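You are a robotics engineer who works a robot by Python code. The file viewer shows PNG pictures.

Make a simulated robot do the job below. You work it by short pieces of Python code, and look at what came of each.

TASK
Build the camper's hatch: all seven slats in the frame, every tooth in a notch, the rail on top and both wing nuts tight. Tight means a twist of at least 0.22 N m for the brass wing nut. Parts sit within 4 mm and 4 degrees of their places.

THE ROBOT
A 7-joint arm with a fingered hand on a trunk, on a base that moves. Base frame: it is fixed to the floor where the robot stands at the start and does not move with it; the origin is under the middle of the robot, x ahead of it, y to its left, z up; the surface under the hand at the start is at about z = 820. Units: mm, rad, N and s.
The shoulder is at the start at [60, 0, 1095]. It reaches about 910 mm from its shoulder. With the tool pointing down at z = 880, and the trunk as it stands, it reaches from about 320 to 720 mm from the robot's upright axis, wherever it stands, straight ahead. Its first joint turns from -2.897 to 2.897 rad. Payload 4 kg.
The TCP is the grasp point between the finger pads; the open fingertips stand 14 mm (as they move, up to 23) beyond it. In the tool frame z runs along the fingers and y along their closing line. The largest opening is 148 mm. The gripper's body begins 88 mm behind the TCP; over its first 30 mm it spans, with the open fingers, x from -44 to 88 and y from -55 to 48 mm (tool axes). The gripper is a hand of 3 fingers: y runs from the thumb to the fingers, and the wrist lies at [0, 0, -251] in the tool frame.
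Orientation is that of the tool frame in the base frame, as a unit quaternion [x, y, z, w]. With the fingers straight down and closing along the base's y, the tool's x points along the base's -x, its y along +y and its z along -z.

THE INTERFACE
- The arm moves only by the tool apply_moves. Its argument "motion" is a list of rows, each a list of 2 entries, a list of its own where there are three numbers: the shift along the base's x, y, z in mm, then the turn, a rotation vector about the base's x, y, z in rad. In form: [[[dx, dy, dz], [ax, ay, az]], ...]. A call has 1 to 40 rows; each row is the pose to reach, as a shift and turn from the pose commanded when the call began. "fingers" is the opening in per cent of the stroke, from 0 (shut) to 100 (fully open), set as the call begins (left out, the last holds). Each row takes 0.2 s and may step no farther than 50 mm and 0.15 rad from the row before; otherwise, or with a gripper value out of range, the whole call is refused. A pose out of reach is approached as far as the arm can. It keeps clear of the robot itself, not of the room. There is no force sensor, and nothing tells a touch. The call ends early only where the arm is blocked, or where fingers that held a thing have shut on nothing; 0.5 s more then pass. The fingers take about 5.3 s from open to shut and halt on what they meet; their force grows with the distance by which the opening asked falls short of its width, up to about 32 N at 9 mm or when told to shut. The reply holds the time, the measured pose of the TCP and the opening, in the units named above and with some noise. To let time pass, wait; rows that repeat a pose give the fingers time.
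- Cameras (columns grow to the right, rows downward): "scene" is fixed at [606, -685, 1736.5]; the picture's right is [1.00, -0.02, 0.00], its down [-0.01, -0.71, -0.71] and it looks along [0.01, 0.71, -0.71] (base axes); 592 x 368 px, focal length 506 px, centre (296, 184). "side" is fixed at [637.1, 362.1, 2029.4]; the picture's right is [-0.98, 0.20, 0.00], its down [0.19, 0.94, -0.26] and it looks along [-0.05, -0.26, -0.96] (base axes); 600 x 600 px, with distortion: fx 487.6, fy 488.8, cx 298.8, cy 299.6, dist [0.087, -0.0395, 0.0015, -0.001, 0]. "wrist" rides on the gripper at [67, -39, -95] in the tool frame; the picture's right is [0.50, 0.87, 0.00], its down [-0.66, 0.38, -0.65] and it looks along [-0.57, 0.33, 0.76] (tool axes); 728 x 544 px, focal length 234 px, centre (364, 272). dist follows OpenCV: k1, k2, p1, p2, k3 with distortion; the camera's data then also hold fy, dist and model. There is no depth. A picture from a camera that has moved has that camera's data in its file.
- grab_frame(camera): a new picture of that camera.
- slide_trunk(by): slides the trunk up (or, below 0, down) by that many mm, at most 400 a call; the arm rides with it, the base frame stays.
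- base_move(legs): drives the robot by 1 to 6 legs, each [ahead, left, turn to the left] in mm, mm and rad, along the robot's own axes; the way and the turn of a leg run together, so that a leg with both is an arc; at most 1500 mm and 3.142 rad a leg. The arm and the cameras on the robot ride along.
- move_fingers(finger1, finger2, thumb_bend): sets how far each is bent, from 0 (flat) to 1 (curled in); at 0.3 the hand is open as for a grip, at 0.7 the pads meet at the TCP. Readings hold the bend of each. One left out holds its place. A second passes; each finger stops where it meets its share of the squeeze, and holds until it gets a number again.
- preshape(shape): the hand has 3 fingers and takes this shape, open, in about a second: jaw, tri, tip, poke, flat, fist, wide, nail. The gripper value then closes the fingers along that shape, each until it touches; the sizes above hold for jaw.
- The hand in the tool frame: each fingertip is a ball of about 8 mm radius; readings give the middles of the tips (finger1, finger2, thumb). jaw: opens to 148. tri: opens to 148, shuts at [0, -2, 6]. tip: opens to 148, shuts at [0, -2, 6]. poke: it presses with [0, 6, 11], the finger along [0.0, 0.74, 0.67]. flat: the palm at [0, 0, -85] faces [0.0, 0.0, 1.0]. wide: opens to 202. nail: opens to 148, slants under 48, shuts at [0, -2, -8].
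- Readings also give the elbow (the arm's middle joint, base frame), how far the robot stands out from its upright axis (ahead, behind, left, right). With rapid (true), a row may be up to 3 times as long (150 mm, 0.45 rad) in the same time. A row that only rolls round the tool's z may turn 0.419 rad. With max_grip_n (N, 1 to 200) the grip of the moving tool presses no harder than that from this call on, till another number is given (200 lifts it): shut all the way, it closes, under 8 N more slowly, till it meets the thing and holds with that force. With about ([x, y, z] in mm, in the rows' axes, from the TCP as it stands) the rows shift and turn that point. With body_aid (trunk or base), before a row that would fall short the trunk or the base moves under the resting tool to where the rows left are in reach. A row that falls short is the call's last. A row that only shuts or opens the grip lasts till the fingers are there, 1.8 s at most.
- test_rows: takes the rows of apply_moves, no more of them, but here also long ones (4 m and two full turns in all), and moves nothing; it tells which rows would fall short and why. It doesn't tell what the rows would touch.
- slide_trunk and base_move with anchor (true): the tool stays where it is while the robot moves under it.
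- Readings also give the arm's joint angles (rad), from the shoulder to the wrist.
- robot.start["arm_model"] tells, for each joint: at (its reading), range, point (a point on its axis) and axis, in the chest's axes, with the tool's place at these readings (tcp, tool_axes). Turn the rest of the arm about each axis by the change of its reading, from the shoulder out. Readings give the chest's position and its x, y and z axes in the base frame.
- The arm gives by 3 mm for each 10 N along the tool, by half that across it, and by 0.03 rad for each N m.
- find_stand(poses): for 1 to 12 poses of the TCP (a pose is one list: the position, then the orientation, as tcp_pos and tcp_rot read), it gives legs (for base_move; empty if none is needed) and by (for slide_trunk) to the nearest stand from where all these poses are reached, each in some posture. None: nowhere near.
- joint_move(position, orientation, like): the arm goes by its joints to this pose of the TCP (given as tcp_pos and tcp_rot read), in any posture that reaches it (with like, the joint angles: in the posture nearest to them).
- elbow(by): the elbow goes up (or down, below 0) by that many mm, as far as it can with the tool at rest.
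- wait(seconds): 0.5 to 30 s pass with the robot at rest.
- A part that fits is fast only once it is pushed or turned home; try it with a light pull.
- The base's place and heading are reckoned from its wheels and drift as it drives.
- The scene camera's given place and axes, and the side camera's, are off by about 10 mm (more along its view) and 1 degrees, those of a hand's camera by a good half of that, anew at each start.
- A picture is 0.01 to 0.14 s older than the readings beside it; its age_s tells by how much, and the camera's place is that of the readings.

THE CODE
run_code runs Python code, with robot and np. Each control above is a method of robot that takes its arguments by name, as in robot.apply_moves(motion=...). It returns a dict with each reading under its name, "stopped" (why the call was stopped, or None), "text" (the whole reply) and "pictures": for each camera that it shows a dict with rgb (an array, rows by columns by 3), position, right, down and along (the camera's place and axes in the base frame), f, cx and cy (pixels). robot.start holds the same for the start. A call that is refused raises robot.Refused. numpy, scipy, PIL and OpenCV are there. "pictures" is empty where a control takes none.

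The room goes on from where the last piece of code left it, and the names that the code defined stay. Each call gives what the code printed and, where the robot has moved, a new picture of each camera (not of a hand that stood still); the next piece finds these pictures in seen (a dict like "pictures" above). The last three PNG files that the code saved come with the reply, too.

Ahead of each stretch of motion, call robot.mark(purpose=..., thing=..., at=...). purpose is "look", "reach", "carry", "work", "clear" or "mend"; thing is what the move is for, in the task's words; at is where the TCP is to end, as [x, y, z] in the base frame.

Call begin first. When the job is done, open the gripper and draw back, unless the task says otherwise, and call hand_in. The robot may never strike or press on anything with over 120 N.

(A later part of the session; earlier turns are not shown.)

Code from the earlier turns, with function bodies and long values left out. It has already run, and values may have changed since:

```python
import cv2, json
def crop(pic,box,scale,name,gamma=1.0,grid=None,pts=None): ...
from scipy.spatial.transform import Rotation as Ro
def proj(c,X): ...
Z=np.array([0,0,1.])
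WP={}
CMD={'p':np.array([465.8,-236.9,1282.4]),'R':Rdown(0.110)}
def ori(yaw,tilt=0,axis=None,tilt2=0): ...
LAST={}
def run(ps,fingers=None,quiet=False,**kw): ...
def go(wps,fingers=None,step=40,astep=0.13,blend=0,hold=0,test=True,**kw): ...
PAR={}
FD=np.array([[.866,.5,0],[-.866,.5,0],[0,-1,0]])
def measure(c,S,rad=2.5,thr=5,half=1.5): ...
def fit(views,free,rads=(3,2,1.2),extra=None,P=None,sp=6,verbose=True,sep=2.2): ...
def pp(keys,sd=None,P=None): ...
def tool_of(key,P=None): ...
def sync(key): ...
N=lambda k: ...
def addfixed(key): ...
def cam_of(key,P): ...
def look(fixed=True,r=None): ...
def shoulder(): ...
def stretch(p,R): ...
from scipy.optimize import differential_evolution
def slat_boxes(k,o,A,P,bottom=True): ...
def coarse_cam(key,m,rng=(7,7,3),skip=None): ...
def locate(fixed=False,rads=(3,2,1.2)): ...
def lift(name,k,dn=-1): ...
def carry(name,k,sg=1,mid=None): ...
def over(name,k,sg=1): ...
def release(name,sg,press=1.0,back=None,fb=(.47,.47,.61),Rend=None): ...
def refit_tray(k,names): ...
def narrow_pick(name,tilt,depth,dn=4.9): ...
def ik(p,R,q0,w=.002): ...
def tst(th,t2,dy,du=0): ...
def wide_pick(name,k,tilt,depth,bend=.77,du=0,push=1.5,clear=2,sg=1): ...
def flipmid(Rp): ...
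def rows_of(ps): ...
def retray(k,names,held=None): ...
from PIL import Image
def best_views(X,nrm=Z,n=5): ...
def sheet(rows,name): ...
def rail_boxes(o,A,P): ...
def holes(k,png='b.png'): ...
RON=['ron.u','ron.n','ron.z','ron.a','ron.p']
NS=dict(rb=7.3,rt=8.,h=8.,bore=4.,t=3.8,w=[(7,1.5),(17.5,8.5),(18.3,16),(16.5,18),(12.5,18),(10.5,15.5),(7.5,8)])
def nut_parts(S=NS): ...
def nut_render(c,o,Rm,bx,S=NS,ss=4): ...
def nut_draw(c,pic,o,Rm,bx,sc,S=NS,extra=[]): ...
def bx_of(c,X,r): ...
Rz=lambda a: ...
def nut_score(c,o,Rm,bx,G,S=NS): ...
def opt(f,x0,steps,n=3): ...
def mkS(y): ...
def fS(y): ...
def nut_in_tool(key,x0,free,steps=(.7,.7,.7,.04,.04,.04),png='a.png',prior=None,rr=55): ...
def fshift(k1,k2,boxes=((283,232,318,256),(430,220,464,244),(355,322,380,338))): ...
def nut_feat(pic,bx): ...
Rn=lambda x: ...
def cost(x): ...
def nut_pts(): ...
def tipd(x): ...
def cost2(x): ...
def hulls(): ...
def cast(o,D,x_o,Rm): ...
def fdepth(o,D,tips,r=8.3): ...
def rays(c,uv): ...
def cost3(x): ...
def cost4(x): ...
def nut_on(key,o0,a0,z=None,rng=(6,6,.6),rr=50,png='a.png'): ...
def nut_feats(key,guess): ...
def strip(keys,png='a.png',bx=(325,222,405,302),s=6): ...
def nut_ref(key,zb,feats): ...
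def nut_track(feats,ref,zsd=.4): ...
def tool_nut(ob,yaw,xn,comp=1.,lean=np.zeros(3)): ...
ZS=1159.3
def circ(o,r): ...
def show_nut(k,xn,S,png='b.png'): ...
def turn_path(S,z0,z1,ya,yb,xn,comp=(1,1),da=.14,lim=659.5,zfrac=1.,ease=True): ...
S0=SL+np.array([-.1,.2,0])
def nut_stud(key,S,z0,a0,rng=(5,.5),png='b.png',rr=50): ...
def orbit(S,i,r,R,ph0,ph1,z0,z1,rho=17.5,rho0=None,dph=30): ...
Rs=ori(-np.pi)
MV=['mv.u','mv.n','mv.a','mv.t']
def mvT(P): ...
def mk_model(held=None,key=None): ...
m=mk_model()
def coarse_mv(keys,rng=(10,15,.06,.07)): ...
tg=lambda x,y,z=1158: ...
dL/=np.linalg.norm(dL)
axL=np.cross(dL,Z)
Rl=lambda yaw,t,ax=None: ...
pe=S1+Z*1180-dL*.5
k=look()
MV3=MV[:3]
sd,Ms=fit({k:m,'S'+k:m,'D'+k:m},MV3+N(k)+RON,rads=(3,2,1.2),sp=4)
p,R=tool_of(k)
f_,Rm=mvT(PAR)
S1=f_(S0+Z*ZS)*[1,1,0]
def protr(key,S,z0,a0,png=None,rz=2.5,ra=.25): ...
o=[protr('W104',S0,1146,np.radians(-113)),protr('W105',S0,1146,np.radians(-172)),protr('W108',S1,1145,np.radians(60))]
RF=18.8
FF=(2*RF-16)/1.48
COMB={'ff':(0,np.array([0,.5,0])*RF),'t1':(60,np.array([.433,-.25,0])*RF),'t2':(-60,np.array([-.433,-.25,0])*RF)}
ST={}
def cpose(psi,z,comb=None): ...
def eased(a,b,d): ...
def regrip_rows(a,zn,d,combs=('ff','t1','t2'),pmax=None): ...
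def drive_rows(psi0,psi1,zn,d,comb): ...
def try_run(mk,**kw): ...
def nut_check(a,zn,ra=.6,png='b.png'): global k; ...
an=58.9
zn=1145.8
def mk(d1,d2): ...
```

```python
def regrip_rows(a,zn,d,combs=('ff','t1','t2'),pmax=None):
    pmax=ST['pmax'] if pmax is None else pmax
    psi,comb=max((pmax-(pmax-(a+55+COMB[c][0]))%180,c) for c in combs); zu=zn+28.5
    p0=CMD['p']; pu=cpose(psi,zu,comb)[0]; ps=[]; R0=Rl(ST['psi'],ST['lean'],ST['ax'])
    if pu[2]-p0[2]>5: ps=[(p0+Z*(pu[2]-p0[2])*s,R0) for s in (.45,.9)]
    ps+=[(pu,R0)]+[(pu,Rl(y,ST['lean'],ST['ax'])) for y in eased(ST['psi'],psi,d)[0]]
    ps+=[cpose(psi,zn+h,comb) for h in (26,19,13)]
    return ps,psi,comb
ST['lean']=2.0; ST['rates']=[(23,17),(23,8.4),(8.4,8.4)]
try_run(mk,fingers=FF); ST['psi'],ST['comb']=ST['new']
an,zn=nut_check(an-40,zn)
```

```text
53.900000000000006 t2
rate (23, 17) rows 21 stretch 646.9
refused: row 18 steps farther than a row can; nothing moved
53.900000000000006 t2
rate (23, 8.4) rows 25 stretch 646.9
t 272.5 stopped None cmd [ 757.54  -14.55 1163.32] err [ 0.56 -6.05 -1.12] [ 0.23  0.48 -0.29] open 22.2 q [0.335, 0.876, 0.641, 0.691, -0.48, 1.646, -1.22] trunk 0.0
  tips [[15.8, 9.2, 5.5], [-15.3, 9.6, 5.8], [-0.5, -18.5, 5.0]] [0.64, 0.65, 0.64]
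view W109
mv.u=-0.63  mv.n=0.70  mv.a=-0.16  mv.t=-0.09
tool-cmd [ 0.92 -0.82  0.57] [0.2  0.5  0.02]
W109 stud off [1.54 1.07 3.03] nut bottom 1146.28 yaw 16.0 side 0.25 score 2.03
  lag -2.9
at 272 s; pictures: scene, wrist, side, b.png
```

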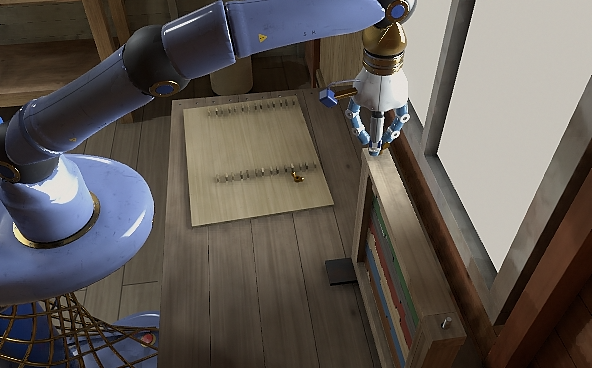

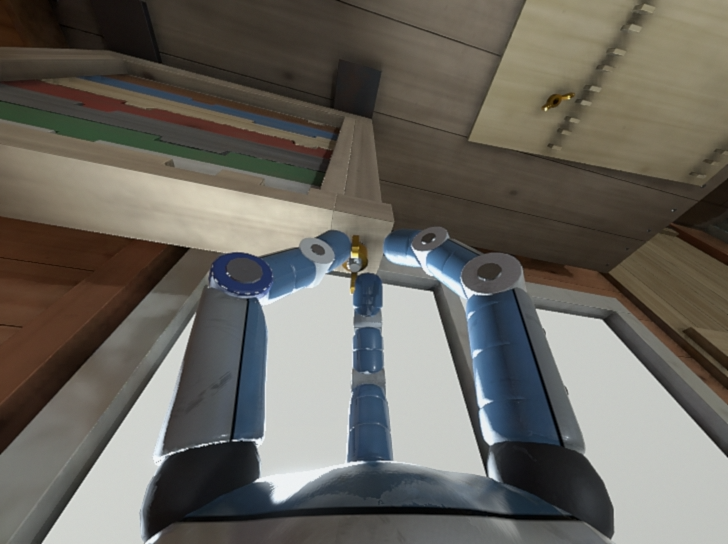

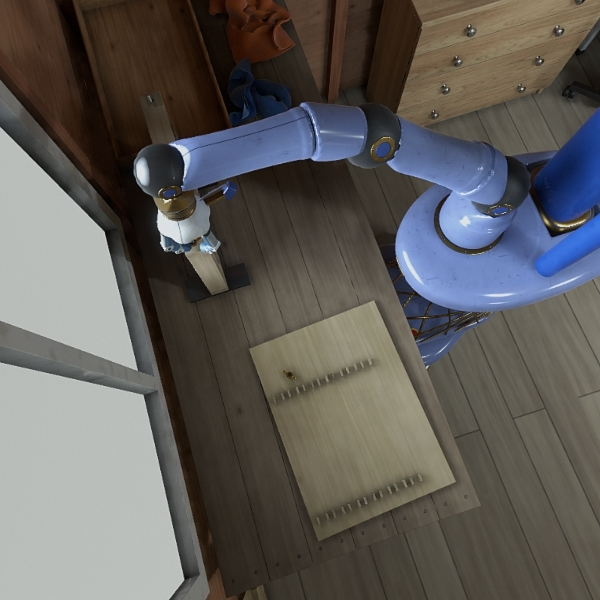

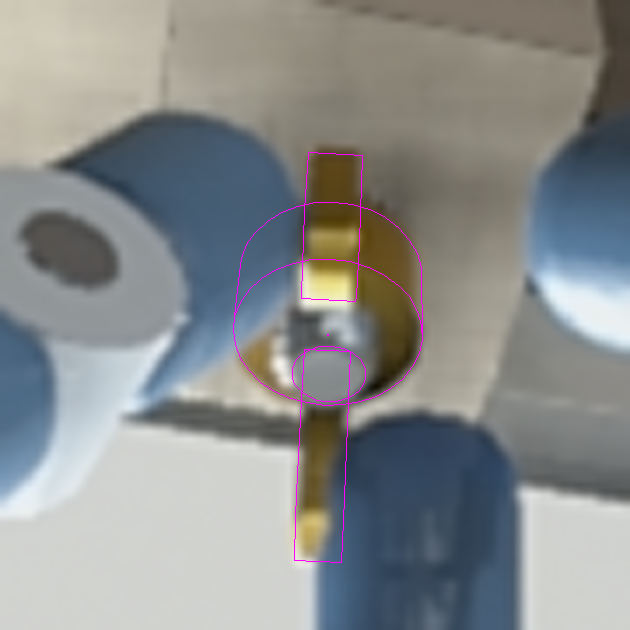

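```python
ST['rates']=[(23,8.4)]; ST['S']=S1+np.array([.9,-.1,0]); LOG=[(-112.9,1146.23),(-172.6,1145.99),(-301.1,1145.82),(-344,1146.28)]
def drive(adv,check=True,ra=.6):
    global an,zn
    p0=ST['psi']; try_run(lambda d1,d2: drive_rows(p0,p0-adv,ST['zn'],d2,ST['comb'])); ST['psi']=p0-adv; ST['zn']-=adv/360*1.25
    if check: measure(ra)
def measure(ra=.6):
    global an,zn
    ae=ST['psi']-COMB[ST['comb']][0]-32; ae+=180*np.round((LOG[-1][0]-ST.get('adv',0)-ae)/180) if 'adv' in ST else ST['off']
    ST['off']=ae-(ST['psi']-COMB[ST['comb']][0]-32); ST.pop('adv',None)
    an,zn=nut_check(ae,ST['zn'],ra); LOG.append((round(an,1),round(zn,2)))
ST['zn']=1145.7; ST['off']=-360
drive(224); print(LOG)
```

```text
rate (23, 8.4) rows 28 stretch 656.9
t 278.6 stopped None cmd [ 765.79  -29.61 1162.95] err [ 0.21 -7.09 -0.15] [-0.51 -0.04 -0.02] open 21.8 q [0.171, 0.859, 0.101, 0.62, -0.086, 1.628, 2.519] trunk 0.0
  tips [[15.8, 9.2, 5.5], [-16.3, 8.4, 5.7], [0.4, -19.0, 5.9]] [0.64, 0.64, 0.64]
view W110
Traceback (most recent call last):
  File "code136", line 10, in measure
    an,zn=nut_check(ae,ST['zn'],ra); LOG.append((round(an,1),round(zn,2)))
          ~~~~~~~~~^^^^^^^^^^^^^^^^
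  File "code134", line 35, in nut_check
    k=look(); addfixed(k); sd,Ms=fit({k:m,'S'+k:m,'D'+k:m},MV+N(k),rads=(3,2,1.2),sp=4,verbose=False); pp(MV)
                                 ~~~^^^^^^^^^^^^^^^^^^^^^^^^^^^^^^^^^^^^^^^^^^^^^^^^^^^^^^^^^^^^^^^^^
  File "code24", line 58, in fit
    Ms=collect(views,P,rad,sp,sep)
  File "code24", line 50, in collect
    off,ok,g=measure(c,S,rad); ok&=~bad
             ~~~~~~~^^^^^^^^^
TypeError: measure() takes from 0 to 1 positional arguments but 3 were given
at 279 s; pictures: scene, wrist, side
```

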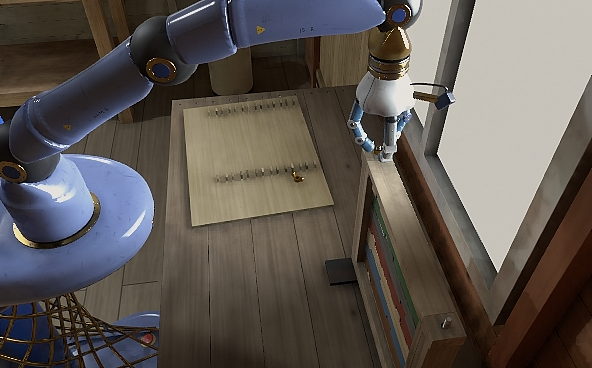

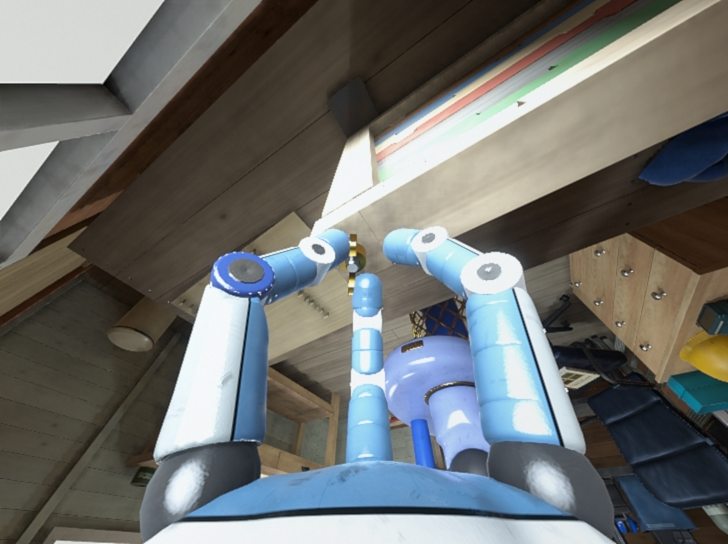

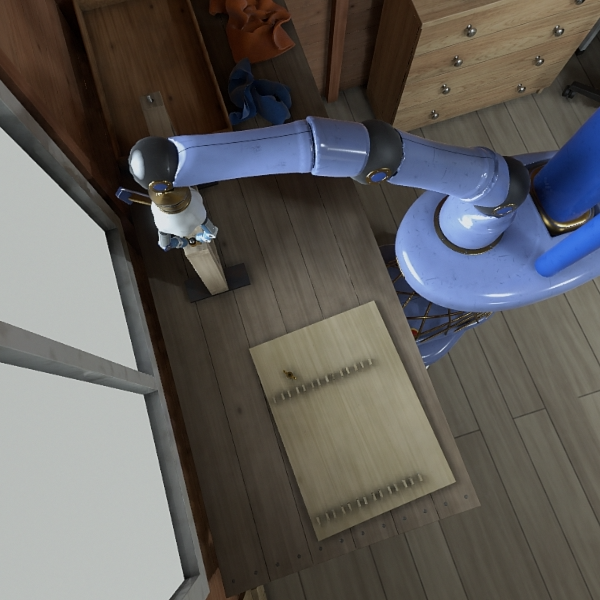

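```python
import linecache,ast
nut_meas=measure; found=[]
for i in range(1,136):
    src=''.join(linecache.getlines(f'code{i}'))
    if 'def measure(' in src:
        for nd in ast.parse(src).body:
            if isinstance(nd,ast.FunctionDef) and nd.name=='measure': found.append((i,ast.get_source_segment(src,nd)))
print([f[0] for f in found]); exec(found[-1][1])
def drive(adv,check=True,ra=.6):
    p0=ST['psi']; try_run(lambda d1,d2: drive_rows(p0,p0-adv,ST['zn'],d2,ST['comb'])); ST['psi']=p0-adv; ST['zn']-=adv/360*1.25
    if check: nut_meas(ra)
nut_meas(); print(LOG); strip(['W109',k],bx=(325,225,395,300),s=10)
```

```text
[24]
view W111
mv.u=-0.71  mv.n=0.94  mv.a=-0.09  mv.t=-0.18
tool-cmd [ 0.64 -1.    1.23] [-0.49 -0.07  0.07]
W111 stud off [-1.24 -0.65  3.22] nut bottom 1145.02 yaw -569.1 side 0.62 score 1.93
  lag -2.6
[(-112.9, 1146.23), (-172.6, 1145.99), (-301.1, 1145.82), (-344, 1146.28), (np.float64(-569.1), np.float64(1145.02))]
at 279 s; pictures: b.png, a.png
```

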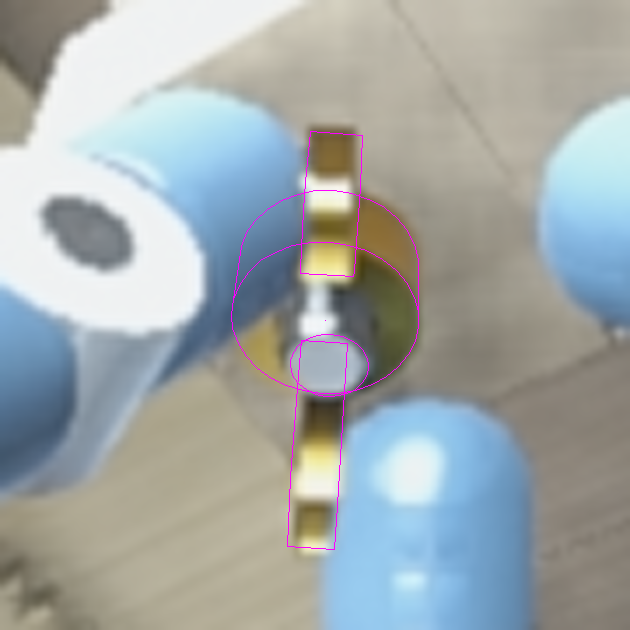

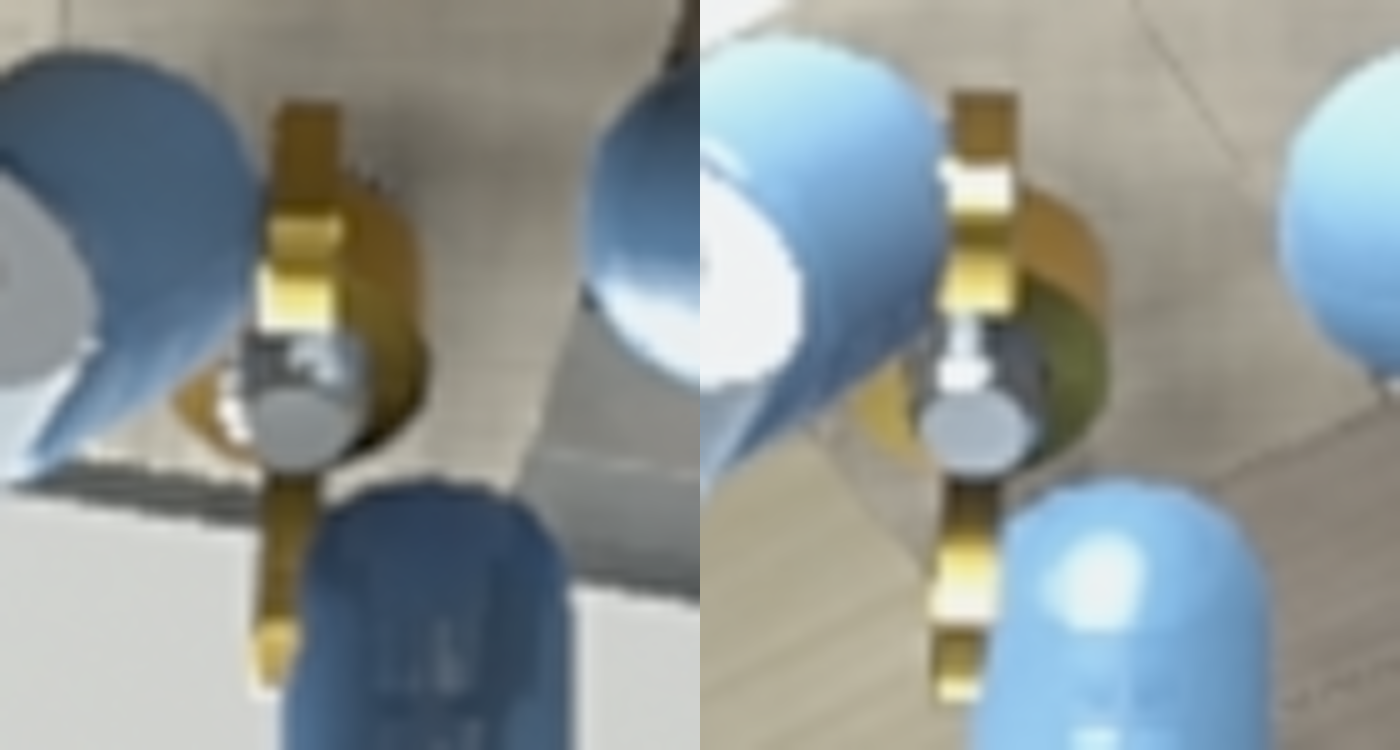

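```python
def cycle(maxadv=400,combs=('ff','t1','t2'),pmax=None,ra=.6):
    ps,psi,comb=regrip_rows(an,ST['zn'],23,combs,pmax); free=55-34.5; adv=min(maxadv,psi-free-ST['pmin']); print('psi',round(psi,1),comb,'adv',round(adv))
    dr=drive_rows(psi,psi-free-adv,ST['zn'],8.4,comb); print('stretch',round(max(stretch(*q) for q in ps+dr),1))
    for ch in ([ps+dr] if len(ps+dr)<=40 else [ps,dr]):
        t=robot.test_rows(motion=rows_of(ch))['text']; assert 'every row' in t,t
        r=run(ch); assert r['stopped'] is None
    ST.update(psi=psi-free-adv,comb=comb,adv=adv); ST['zn']-=adv/360*1.25; nut_meas(ra)
ST['zn']=1145; ST['pmax']=68; ST['pmin']=-240
cycle(); ka=k
assert abs(an-(ST['psi']-COMB[ST['comb']][0]-32+ST['off']))<8 and zn>1143.2
cycle(); print(LOG); strip([ka,k],bx=(330,225,400,300),s=10)
```

```text
psi 25.9 ff adv 245
stretch 658.8
t 283.1 stopped None cmd [ 768.98  -28.71 1164.14] err [-0.28 -6.49  0.56] [0.13 0.5  0.16] open 21.0 q [0.297, 0.948, 0.604, 0.52, -0.489, 1.717, -1.923] trunk 0.0
  tips [[15.8, 9.2, 5.5], [-16.3, 8.4, 5.7], [0.4, -19.0, 5.9]] [0.64, 0.64, 0.64]
t 290.1 stopped None cmd [ 773.02  -15.56 1162.36] err [ 0.38 -6.84 -0.86] [-0.45  0.03 -0.11] open 21.3 q [0.077, 0.925, -0.145, 0.499, 0.112, 1.686, 2.58] trunk 0.0
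  tips [[15.8, 9.2, 5.5], [-17.5, 8.6, 5.3], [0.4, -19.0, 5.9]] [0.64, 0.64, 0.64]
view W112
mv.u=-0.67  mv.n=0.90  mv.a=-0.07  mv.t=-0.17
tool-cmd [ 1.31 -1.56  0.55] [-0.43  0.03 -0.01]
W112 stud off [-0.62 -0.23  3.03] nut bottom 1144.34 yaw -814.1 side 0.0 score 1.8
  lag -2.1
psi 20.9 t1 adv 240
stretch 661.3
t 294.4 stopped None cmd [ 770.81  -12.96 1163.35] err [-0.21 -5.34  0.75] [0.07 0.49 0.07] open 20.8 q [0.215, 0.935, 0.393, 0.501, -0.319, 1.709, -1.857] trunk 0.0
  tips [[16.4, 10.2, 6.0], [-15.9, 8.1, 5.9], [0.4, -19.0, 5.9]] [0.64, 0.64, 0.64]
t 301.5 stopped None cmd [ 756.75  -15.56 1160.95] err [ 0.15 -6.74 -1.05] [-0.71  0.04 -0.01] open 20.3 q [0.003, 0.81, -0.286, 0.738, 0.195, 1.58, 2.529] trunk 0.0
  tips [[15.7, 9.3, 6.0], [-15.9, 8.1, 5.9], [0.4, -19.0, 5.9]] [0.64, 0.64, 0.65]
view W113
mv.u=-0.70  mv.n=0.83  mv.a=-0.08  mv.t=-0.15
tool-cmd [ 0.76 -0.98  0.73] [-0.76  0.11  0.24]
W113 stud off [-0.58 -0.48  3.08] nut bottom 1143.38 yaw -1053.0 side -0.11 score 1.96
  lag -1.0
[(-112.9, 1146.23), (-172.6, 1145.99), (-301.1, 1145.82), (-344, 1146.28), (np.float64(-569.1), np.float64(1145.02)), (np.float64(-814.1), np.float64(1144.34)), (np.float64(-1053.0), np.float64(1143.38))]
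at 302 s; pictures: scene, wrist, side, b.png, a.png
```

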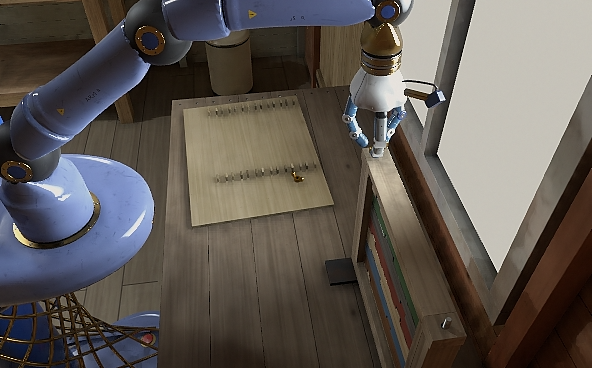

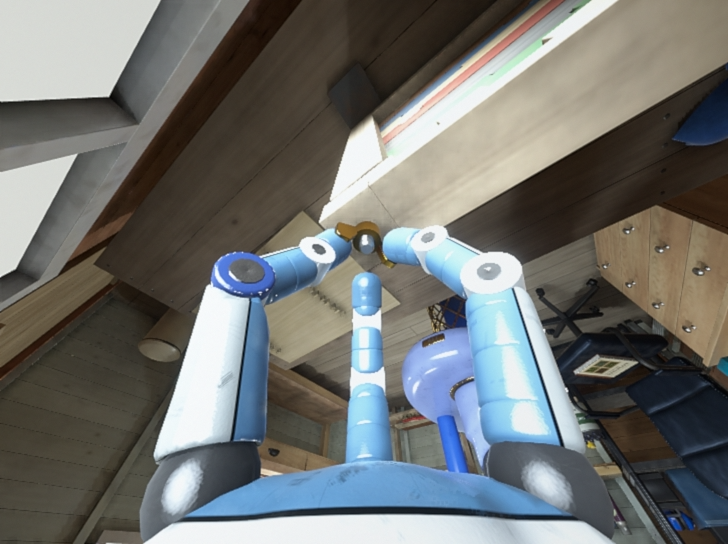

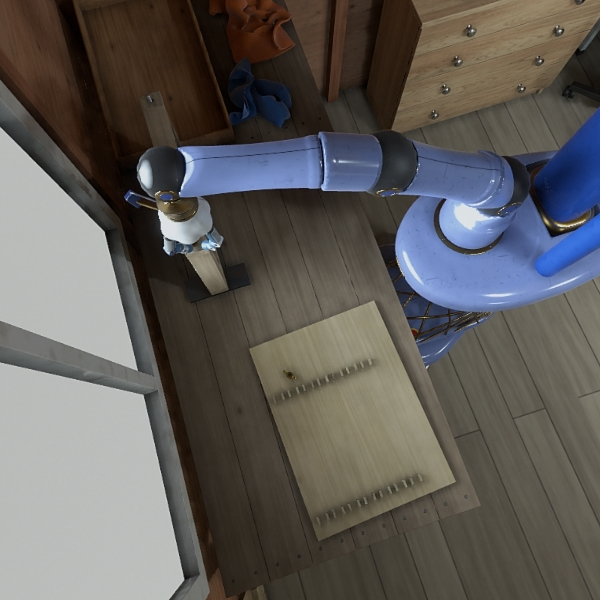

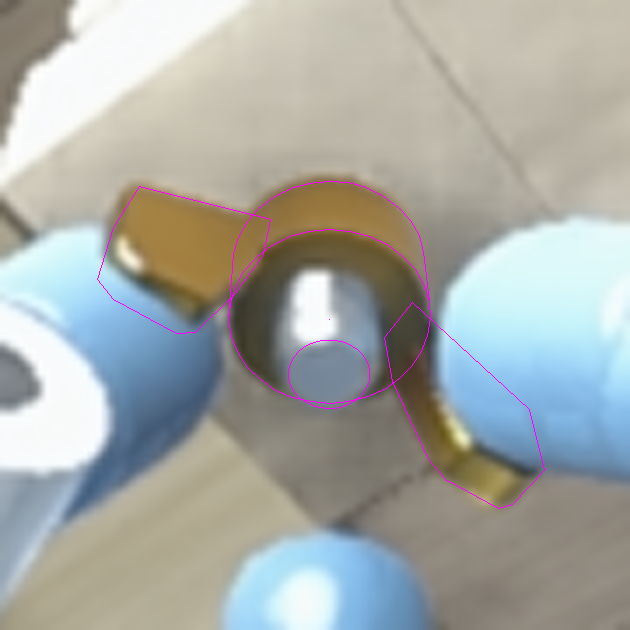

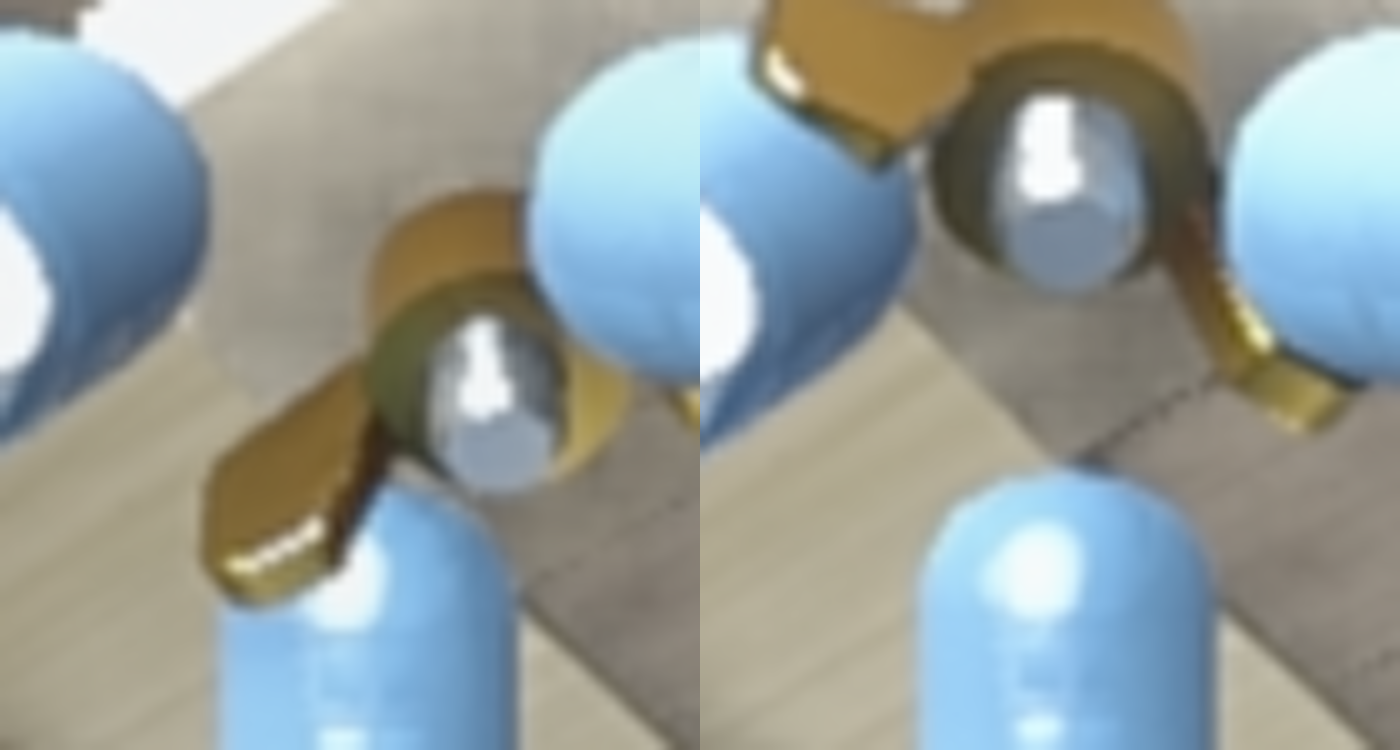

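```python
ST['zn']=1143.35; ST['lean']=2.2; ST['S']=S1+np.array([.4,.4,0]); ka=k
cycle(); print(LOG[-3:]); strip([ka,k],bx=(325,215,405,300),s=9)
```

```text
psi 22.0 t2 adv 242
stretch 654.8
t 305.8 stopped None cmd [ 755.06  -18.45 1161.99] err [ 0.24 -7.15  0.71] [ 0.11  0.58 -0.24] open 20.1 q [0.272, 0.82, 0.396, 0.731, -0.29, 1.599, -1.855] trunk 0.0
  tips [[17.2, 9.2, 5.5], [-15.9, 8.1, 5.9], [0.4, -19.0, 5.9]] [0.64, 0.64, 0.65]
t 312.8 stopped None cmd [ 764.36  -29.15 1160.44] err [ 0.44 -5.65  0.06] [-0.61  0.18 -0.01] open 22.0 q [0.035, 0.853, -0.3, 0.66, 0.22, 1.613, 2.508] trunk 0.0
  tips [[17.2, 9.2, 5.5], [-17.0, 9.1, 6.8], [0.4, -19.0, 5.9]] [0.64, 0.64, 0.64]
view W114
mv.u=-0.78  mv.n=0.77  mv.a=-0.11  mv.t=-0.13
tool-cmd [ 1.01 -1.63  0.49] [-0.62  0.17  0.11]
W114 stud off [ 0.23 -1.19  3.04] nut bottom 1142.46 yaw -1294.7 side 0.35 score 1.77
  lag -2.7
[(np.float64(-814.1), np.float64(1144.34)), (np.float64(-1053.0), np.float64(1143.38)), (np.float64(-1294.7), np.float64(1142.46))]
at 313 s; pictures: scene, wrist, side, b.png, a.png
```

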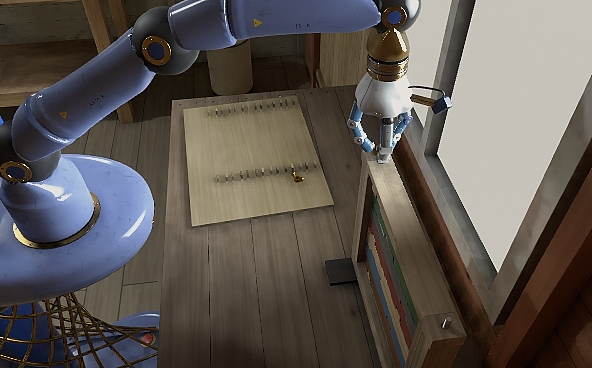

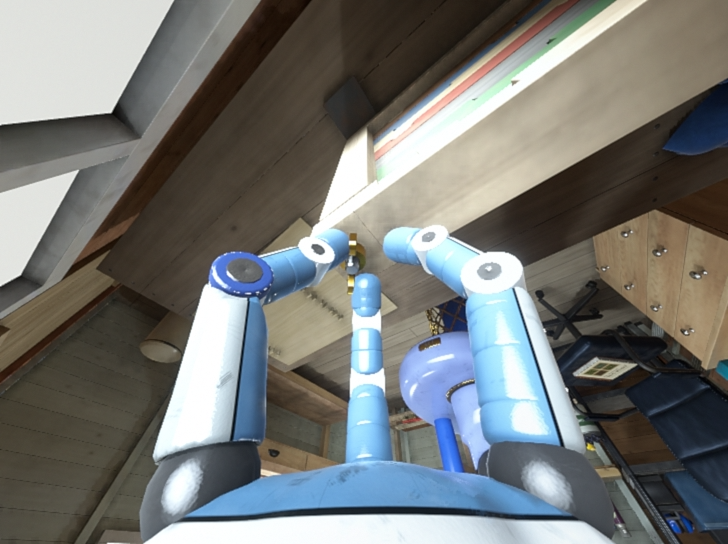

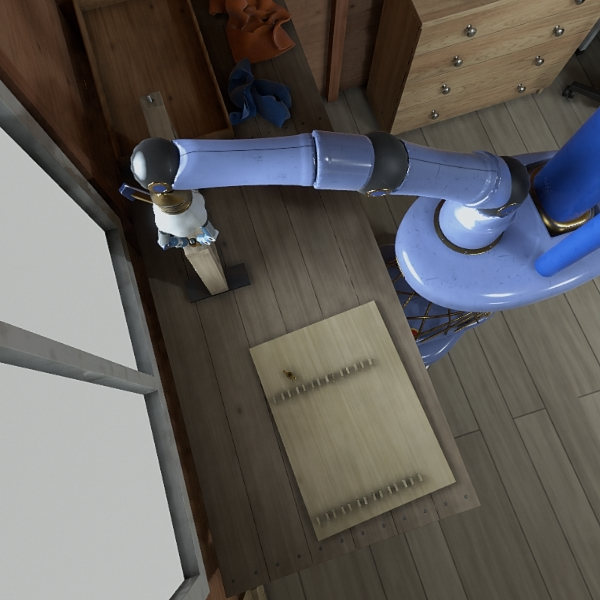

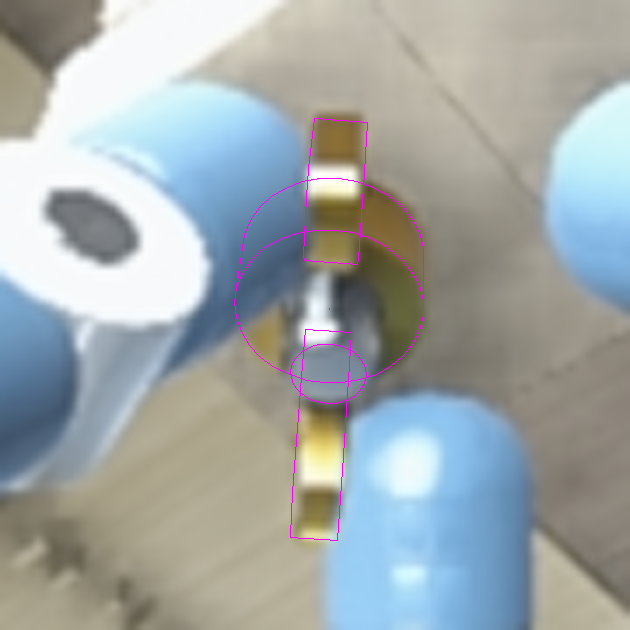

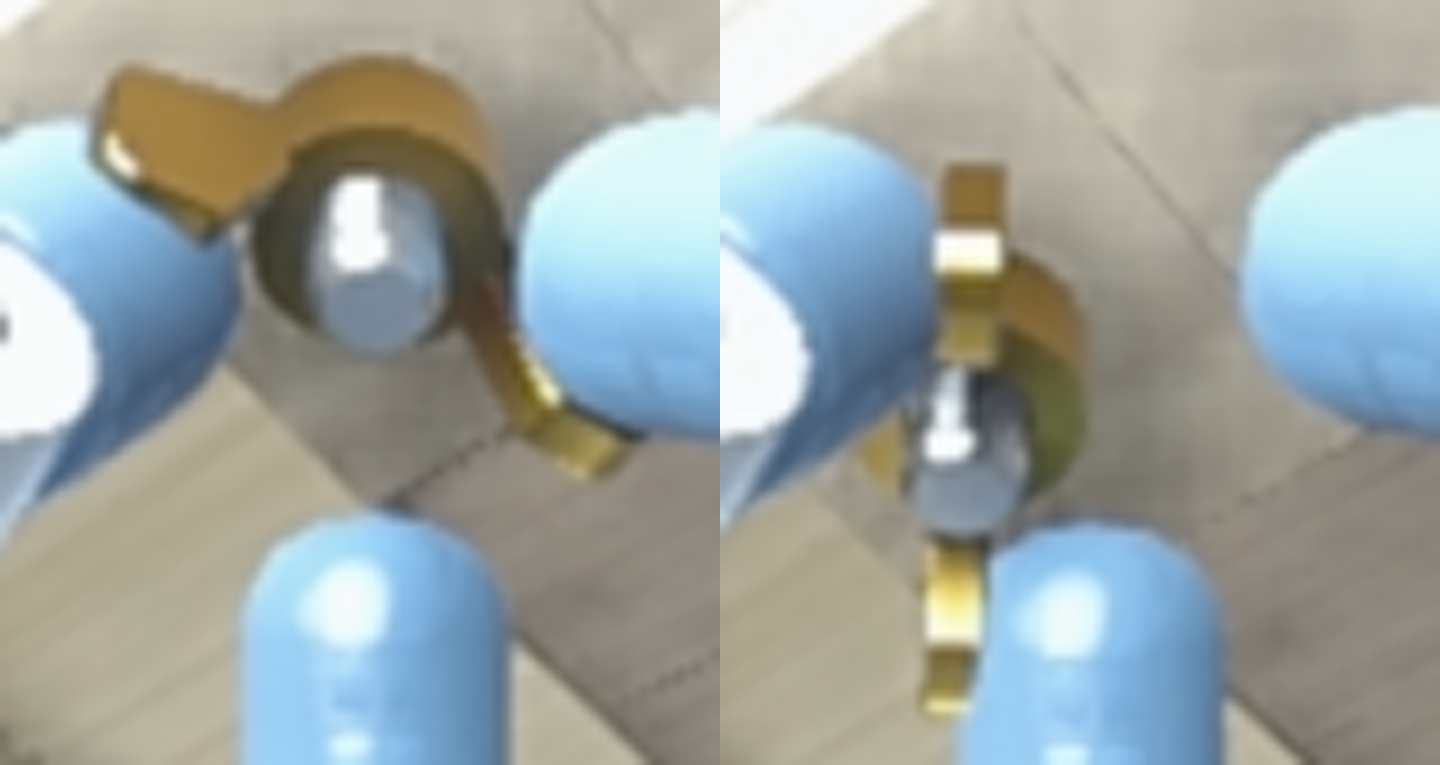

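```python
ST['zn']=1142.5
lag=lambda: an-(ST['psi']-COMB[ST['comb']][0]-32+ST['off'])+2.3
def defl():
    t=np.array(LAST['r']['fingertips']); return t-np.array([FD[i]*RF+Z*6 for i in range(3)])
cycle(maxadv=105,ra=1.0); kfree=k
while lag()<5 and np.linalg.norm(defl(),axis=1).max()<2.5 and ST['psi']-ST['pmin']>10:
    kfree=k; drive(min(45,ST['psi']-ST['pmin']),ra=.9)
print(lag(),defl(),LOG[-5:]); strip([kfree,k],bx=(325,215,415,300),s=8)
```

```text
psi 20.3 ff adv 105
stretch 655.7
t 320.3 stopped None cmd [ 755.3   -17.29 1159.71] err [-0.3  -7.21  0.29] [ 0.11 -0.18  0.26] open 20.3 q [0.117, 0.775, -0.01, 0.784, 0.009, 1.539, 0.244] trunk 0.0
  tips [[16.1, 9.1, 6.0], [-16.4, 10.6, 6.2], [0.4, -19.0, 5.9]] [0.64, 0.64, 0.65]
view W115
mv.u=-0.73  mv.n=0.76  mv.a=-0.16  mv.t=-0.10
tool-cmd [ 0.14 -1.19  0.54] [ 0.16 -0.23  0.42]
W115 stud off [ 0.68 -1.2   3.3 ] nut bottom 1143.1 yaw -1398.5 side -0.79 score 1.64
  lag -1.3
rate (23, 8.4) rows 7 stretch 641.0
t 322.0 stopped None cmd [ 759.7   -11.6  1159.79] err [-0.1  -7.6   0.41] [-0.16 -0.22 -0.25] open 20.3 q [0.052, 0.805, -0.147, 0.737, 0.103, 1.562, 1.011] trunk 0.0
  tips [[16.1, 9.1, 6.0], [-16.6, 8.8, 6.2], [0.4, -19.0, 5.9]] [0.64, 0.64, 0.65]
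view W116
mv.u=-0.79  mv.n=0.51  mv.a=-0.18  mv.t=-0.05
tool-cmd [ 0.45  0.12 -0.43] [-0.21 -0.17 -0.09]
W116 stud off [ 0.69 -0.42  3.05] nut bottom 1142.51 yaw -1446.9 side -0.59 score 1.76
  lag -4.7
rate (23, 8.4) rows 7 stretch 647.9
t 323.7 stopped None cmd [ 766.83  -10.68 1159.91] err [-0.13 -6.82 -1.31] [-0.43 -0.4  -0.31] open 20.5 q [0.014, 0.855, -0.269, 0.653, 0.197, 1.606, 1.77] trunk 0.0
  tips [[17.5, 9.0, 6.1], [-15.3, 9.0, 5.8], [0.4, -19.0, 5.9]] [0.64, 0.64, 0.65]
view W117
mv.u=-0.79  mv.n=0.64  mv.a=-0.17  mv.t=-0.09
tool-cmd [ 0.2  -0.82  0.61] [-0.44 -0.31 -0.06]
W117 stud off [-0.64  1.69  3.3 ] nut bottom 1144.32 yaw -1482.9 side -0.76 score 1.39
  lag 4.3
6.617258539952718 [[ 1.22 -0.4   0.1 ]
 [ 0.98 -0.4  -0.2 ]
 [ 0.4  -0.2  -0.1 ]] [(np.float64(-1053.0), np.float64(1143.38)), (np.float64(-1294.7), np.float64(1142.46)), (np.float64(-1398.5), np.float64(1143.1)), (np.float64(-1446.9), np.float64(1142.51)), (np.float64(-1482.9), np.float64(1144.32))]
at 324 s; pictures: scene, wrist, side, b.png, a.png
```

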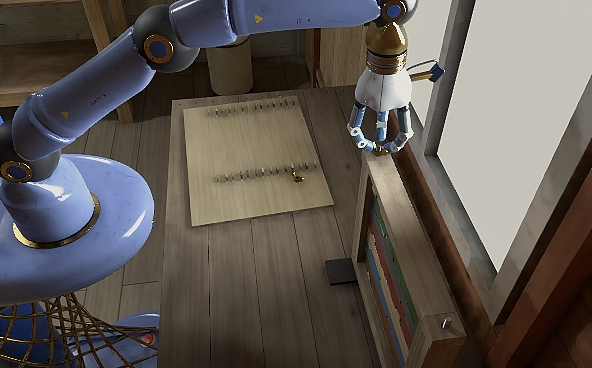

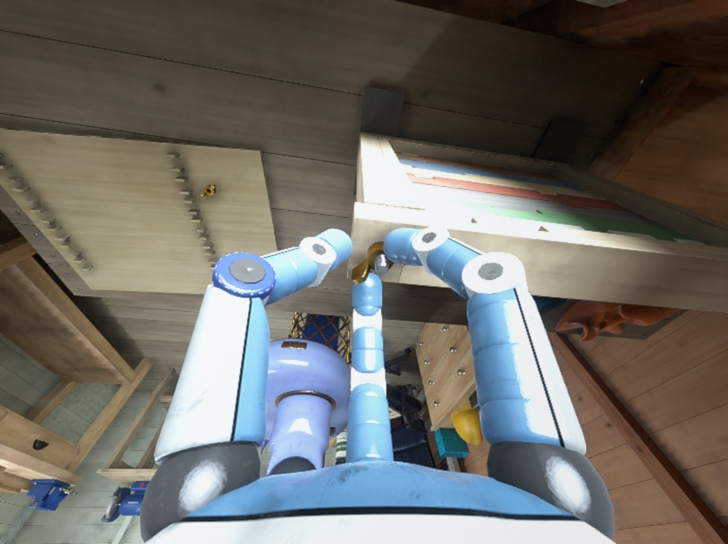

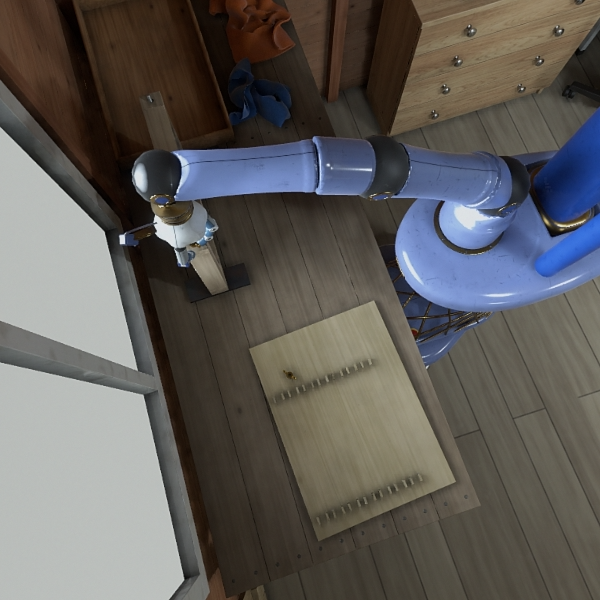

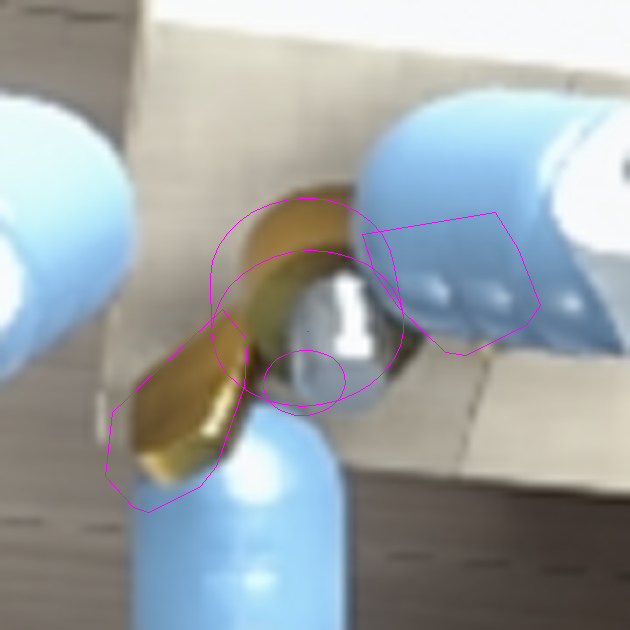

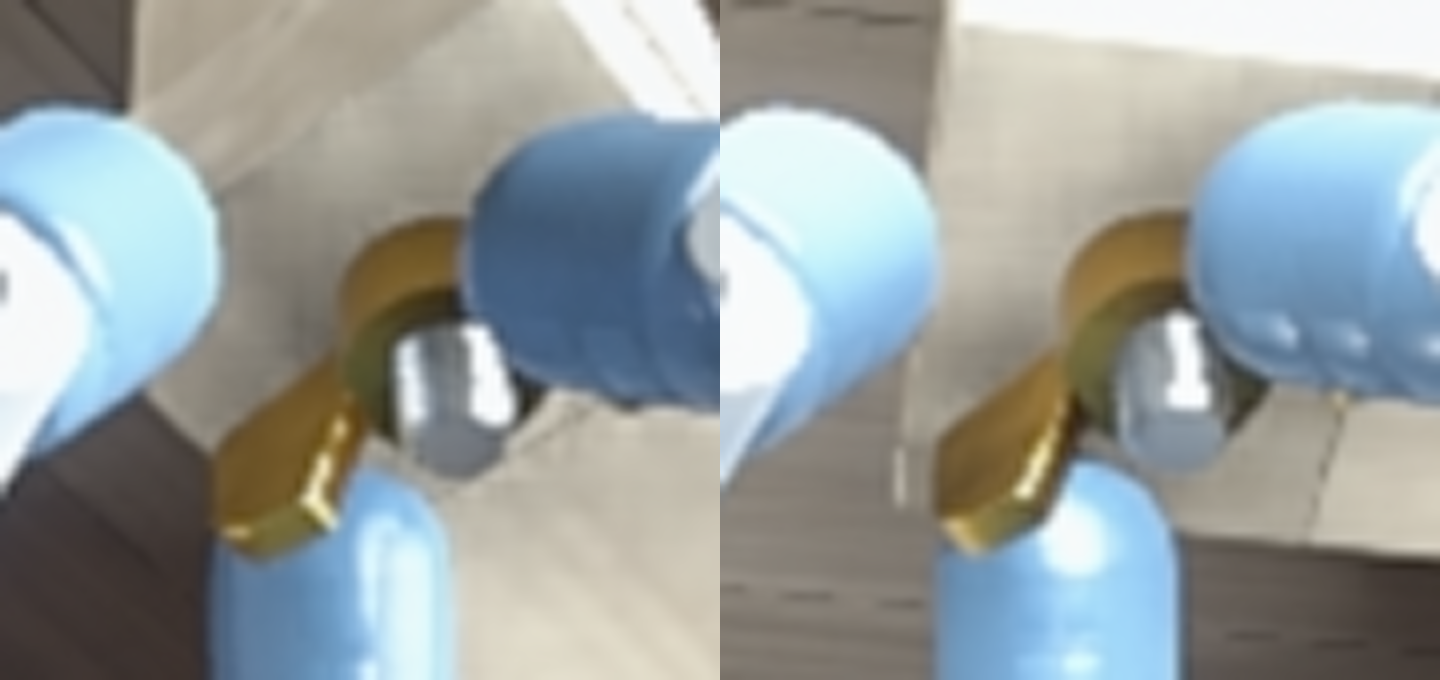

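```python
def nut_check(a,zn,ra=.6,png='b.png'):
    global k
    k=look(); addfixed(k); sd,Ms=fit({k:m,'S'+k:m,'D'+k:m},MV+N(k),rads=(3,2,1.2),sp=4,verbose=False); pp(MV)
    p,R=tool_of(k); print('tool-cmd',p-CMD['p'],np.degrees((Ro.from_matrix(R)*CMD['R'].inv()).as_rotvec()))
    z,a2=nut_stud(k,ST['S'],zn+.5,np.radians(a)+ra*.35,rng=(2,ra*.65),png=png); a2=np.degrees(a2); print('  lag',round(a2-a+2.3,1)); return a2,z
LOG[-1]=(-1491,1141.9); kfree=k
drive(ST['psi']-ST['pmin'],ra=.9); print(defl()); strip([kfree,k],bx=(325,215,415,300),s=8)
```

```text
rate (23, 8.4) rows 7 stretch 653.2
t 325.4 stopped None cmd [ 772.5   -15.05 1159.97] err [-0.5  -6.45  0.03] [-0.46 -0.03 -0.32] open 21.5 q [0.009, 0.916, -0.372, 0.55, 0.288, 1.663, 2.529] trunk 0.0
  tips [[15.6, 8.9, 4.8], [-15.6, 9.5, 5.8], [0.4, -19.0, 5.9]] [0.65, 0.64, 0.65]
view W118
mv.u=-0.70  mv.n=0.81  mv.a=-0.10  mv.t=-0.15
tool-cmd [ 1.25 -0.87  0.06] [-0.61  0.08 -0.15]
W118 nut bottom z 1140.8 yaw -1531.9 off [-0.08 -0.13] score 1.155
  lag 2.4
[[-0.68 -0.5  -1.2 ]
 [ 0.68  0.1  -0.2 ]
 [ 0.4  -0.2  -0.1 ]]
at 325 s; pictures: scene, wrist, side, b.png, a.png
```

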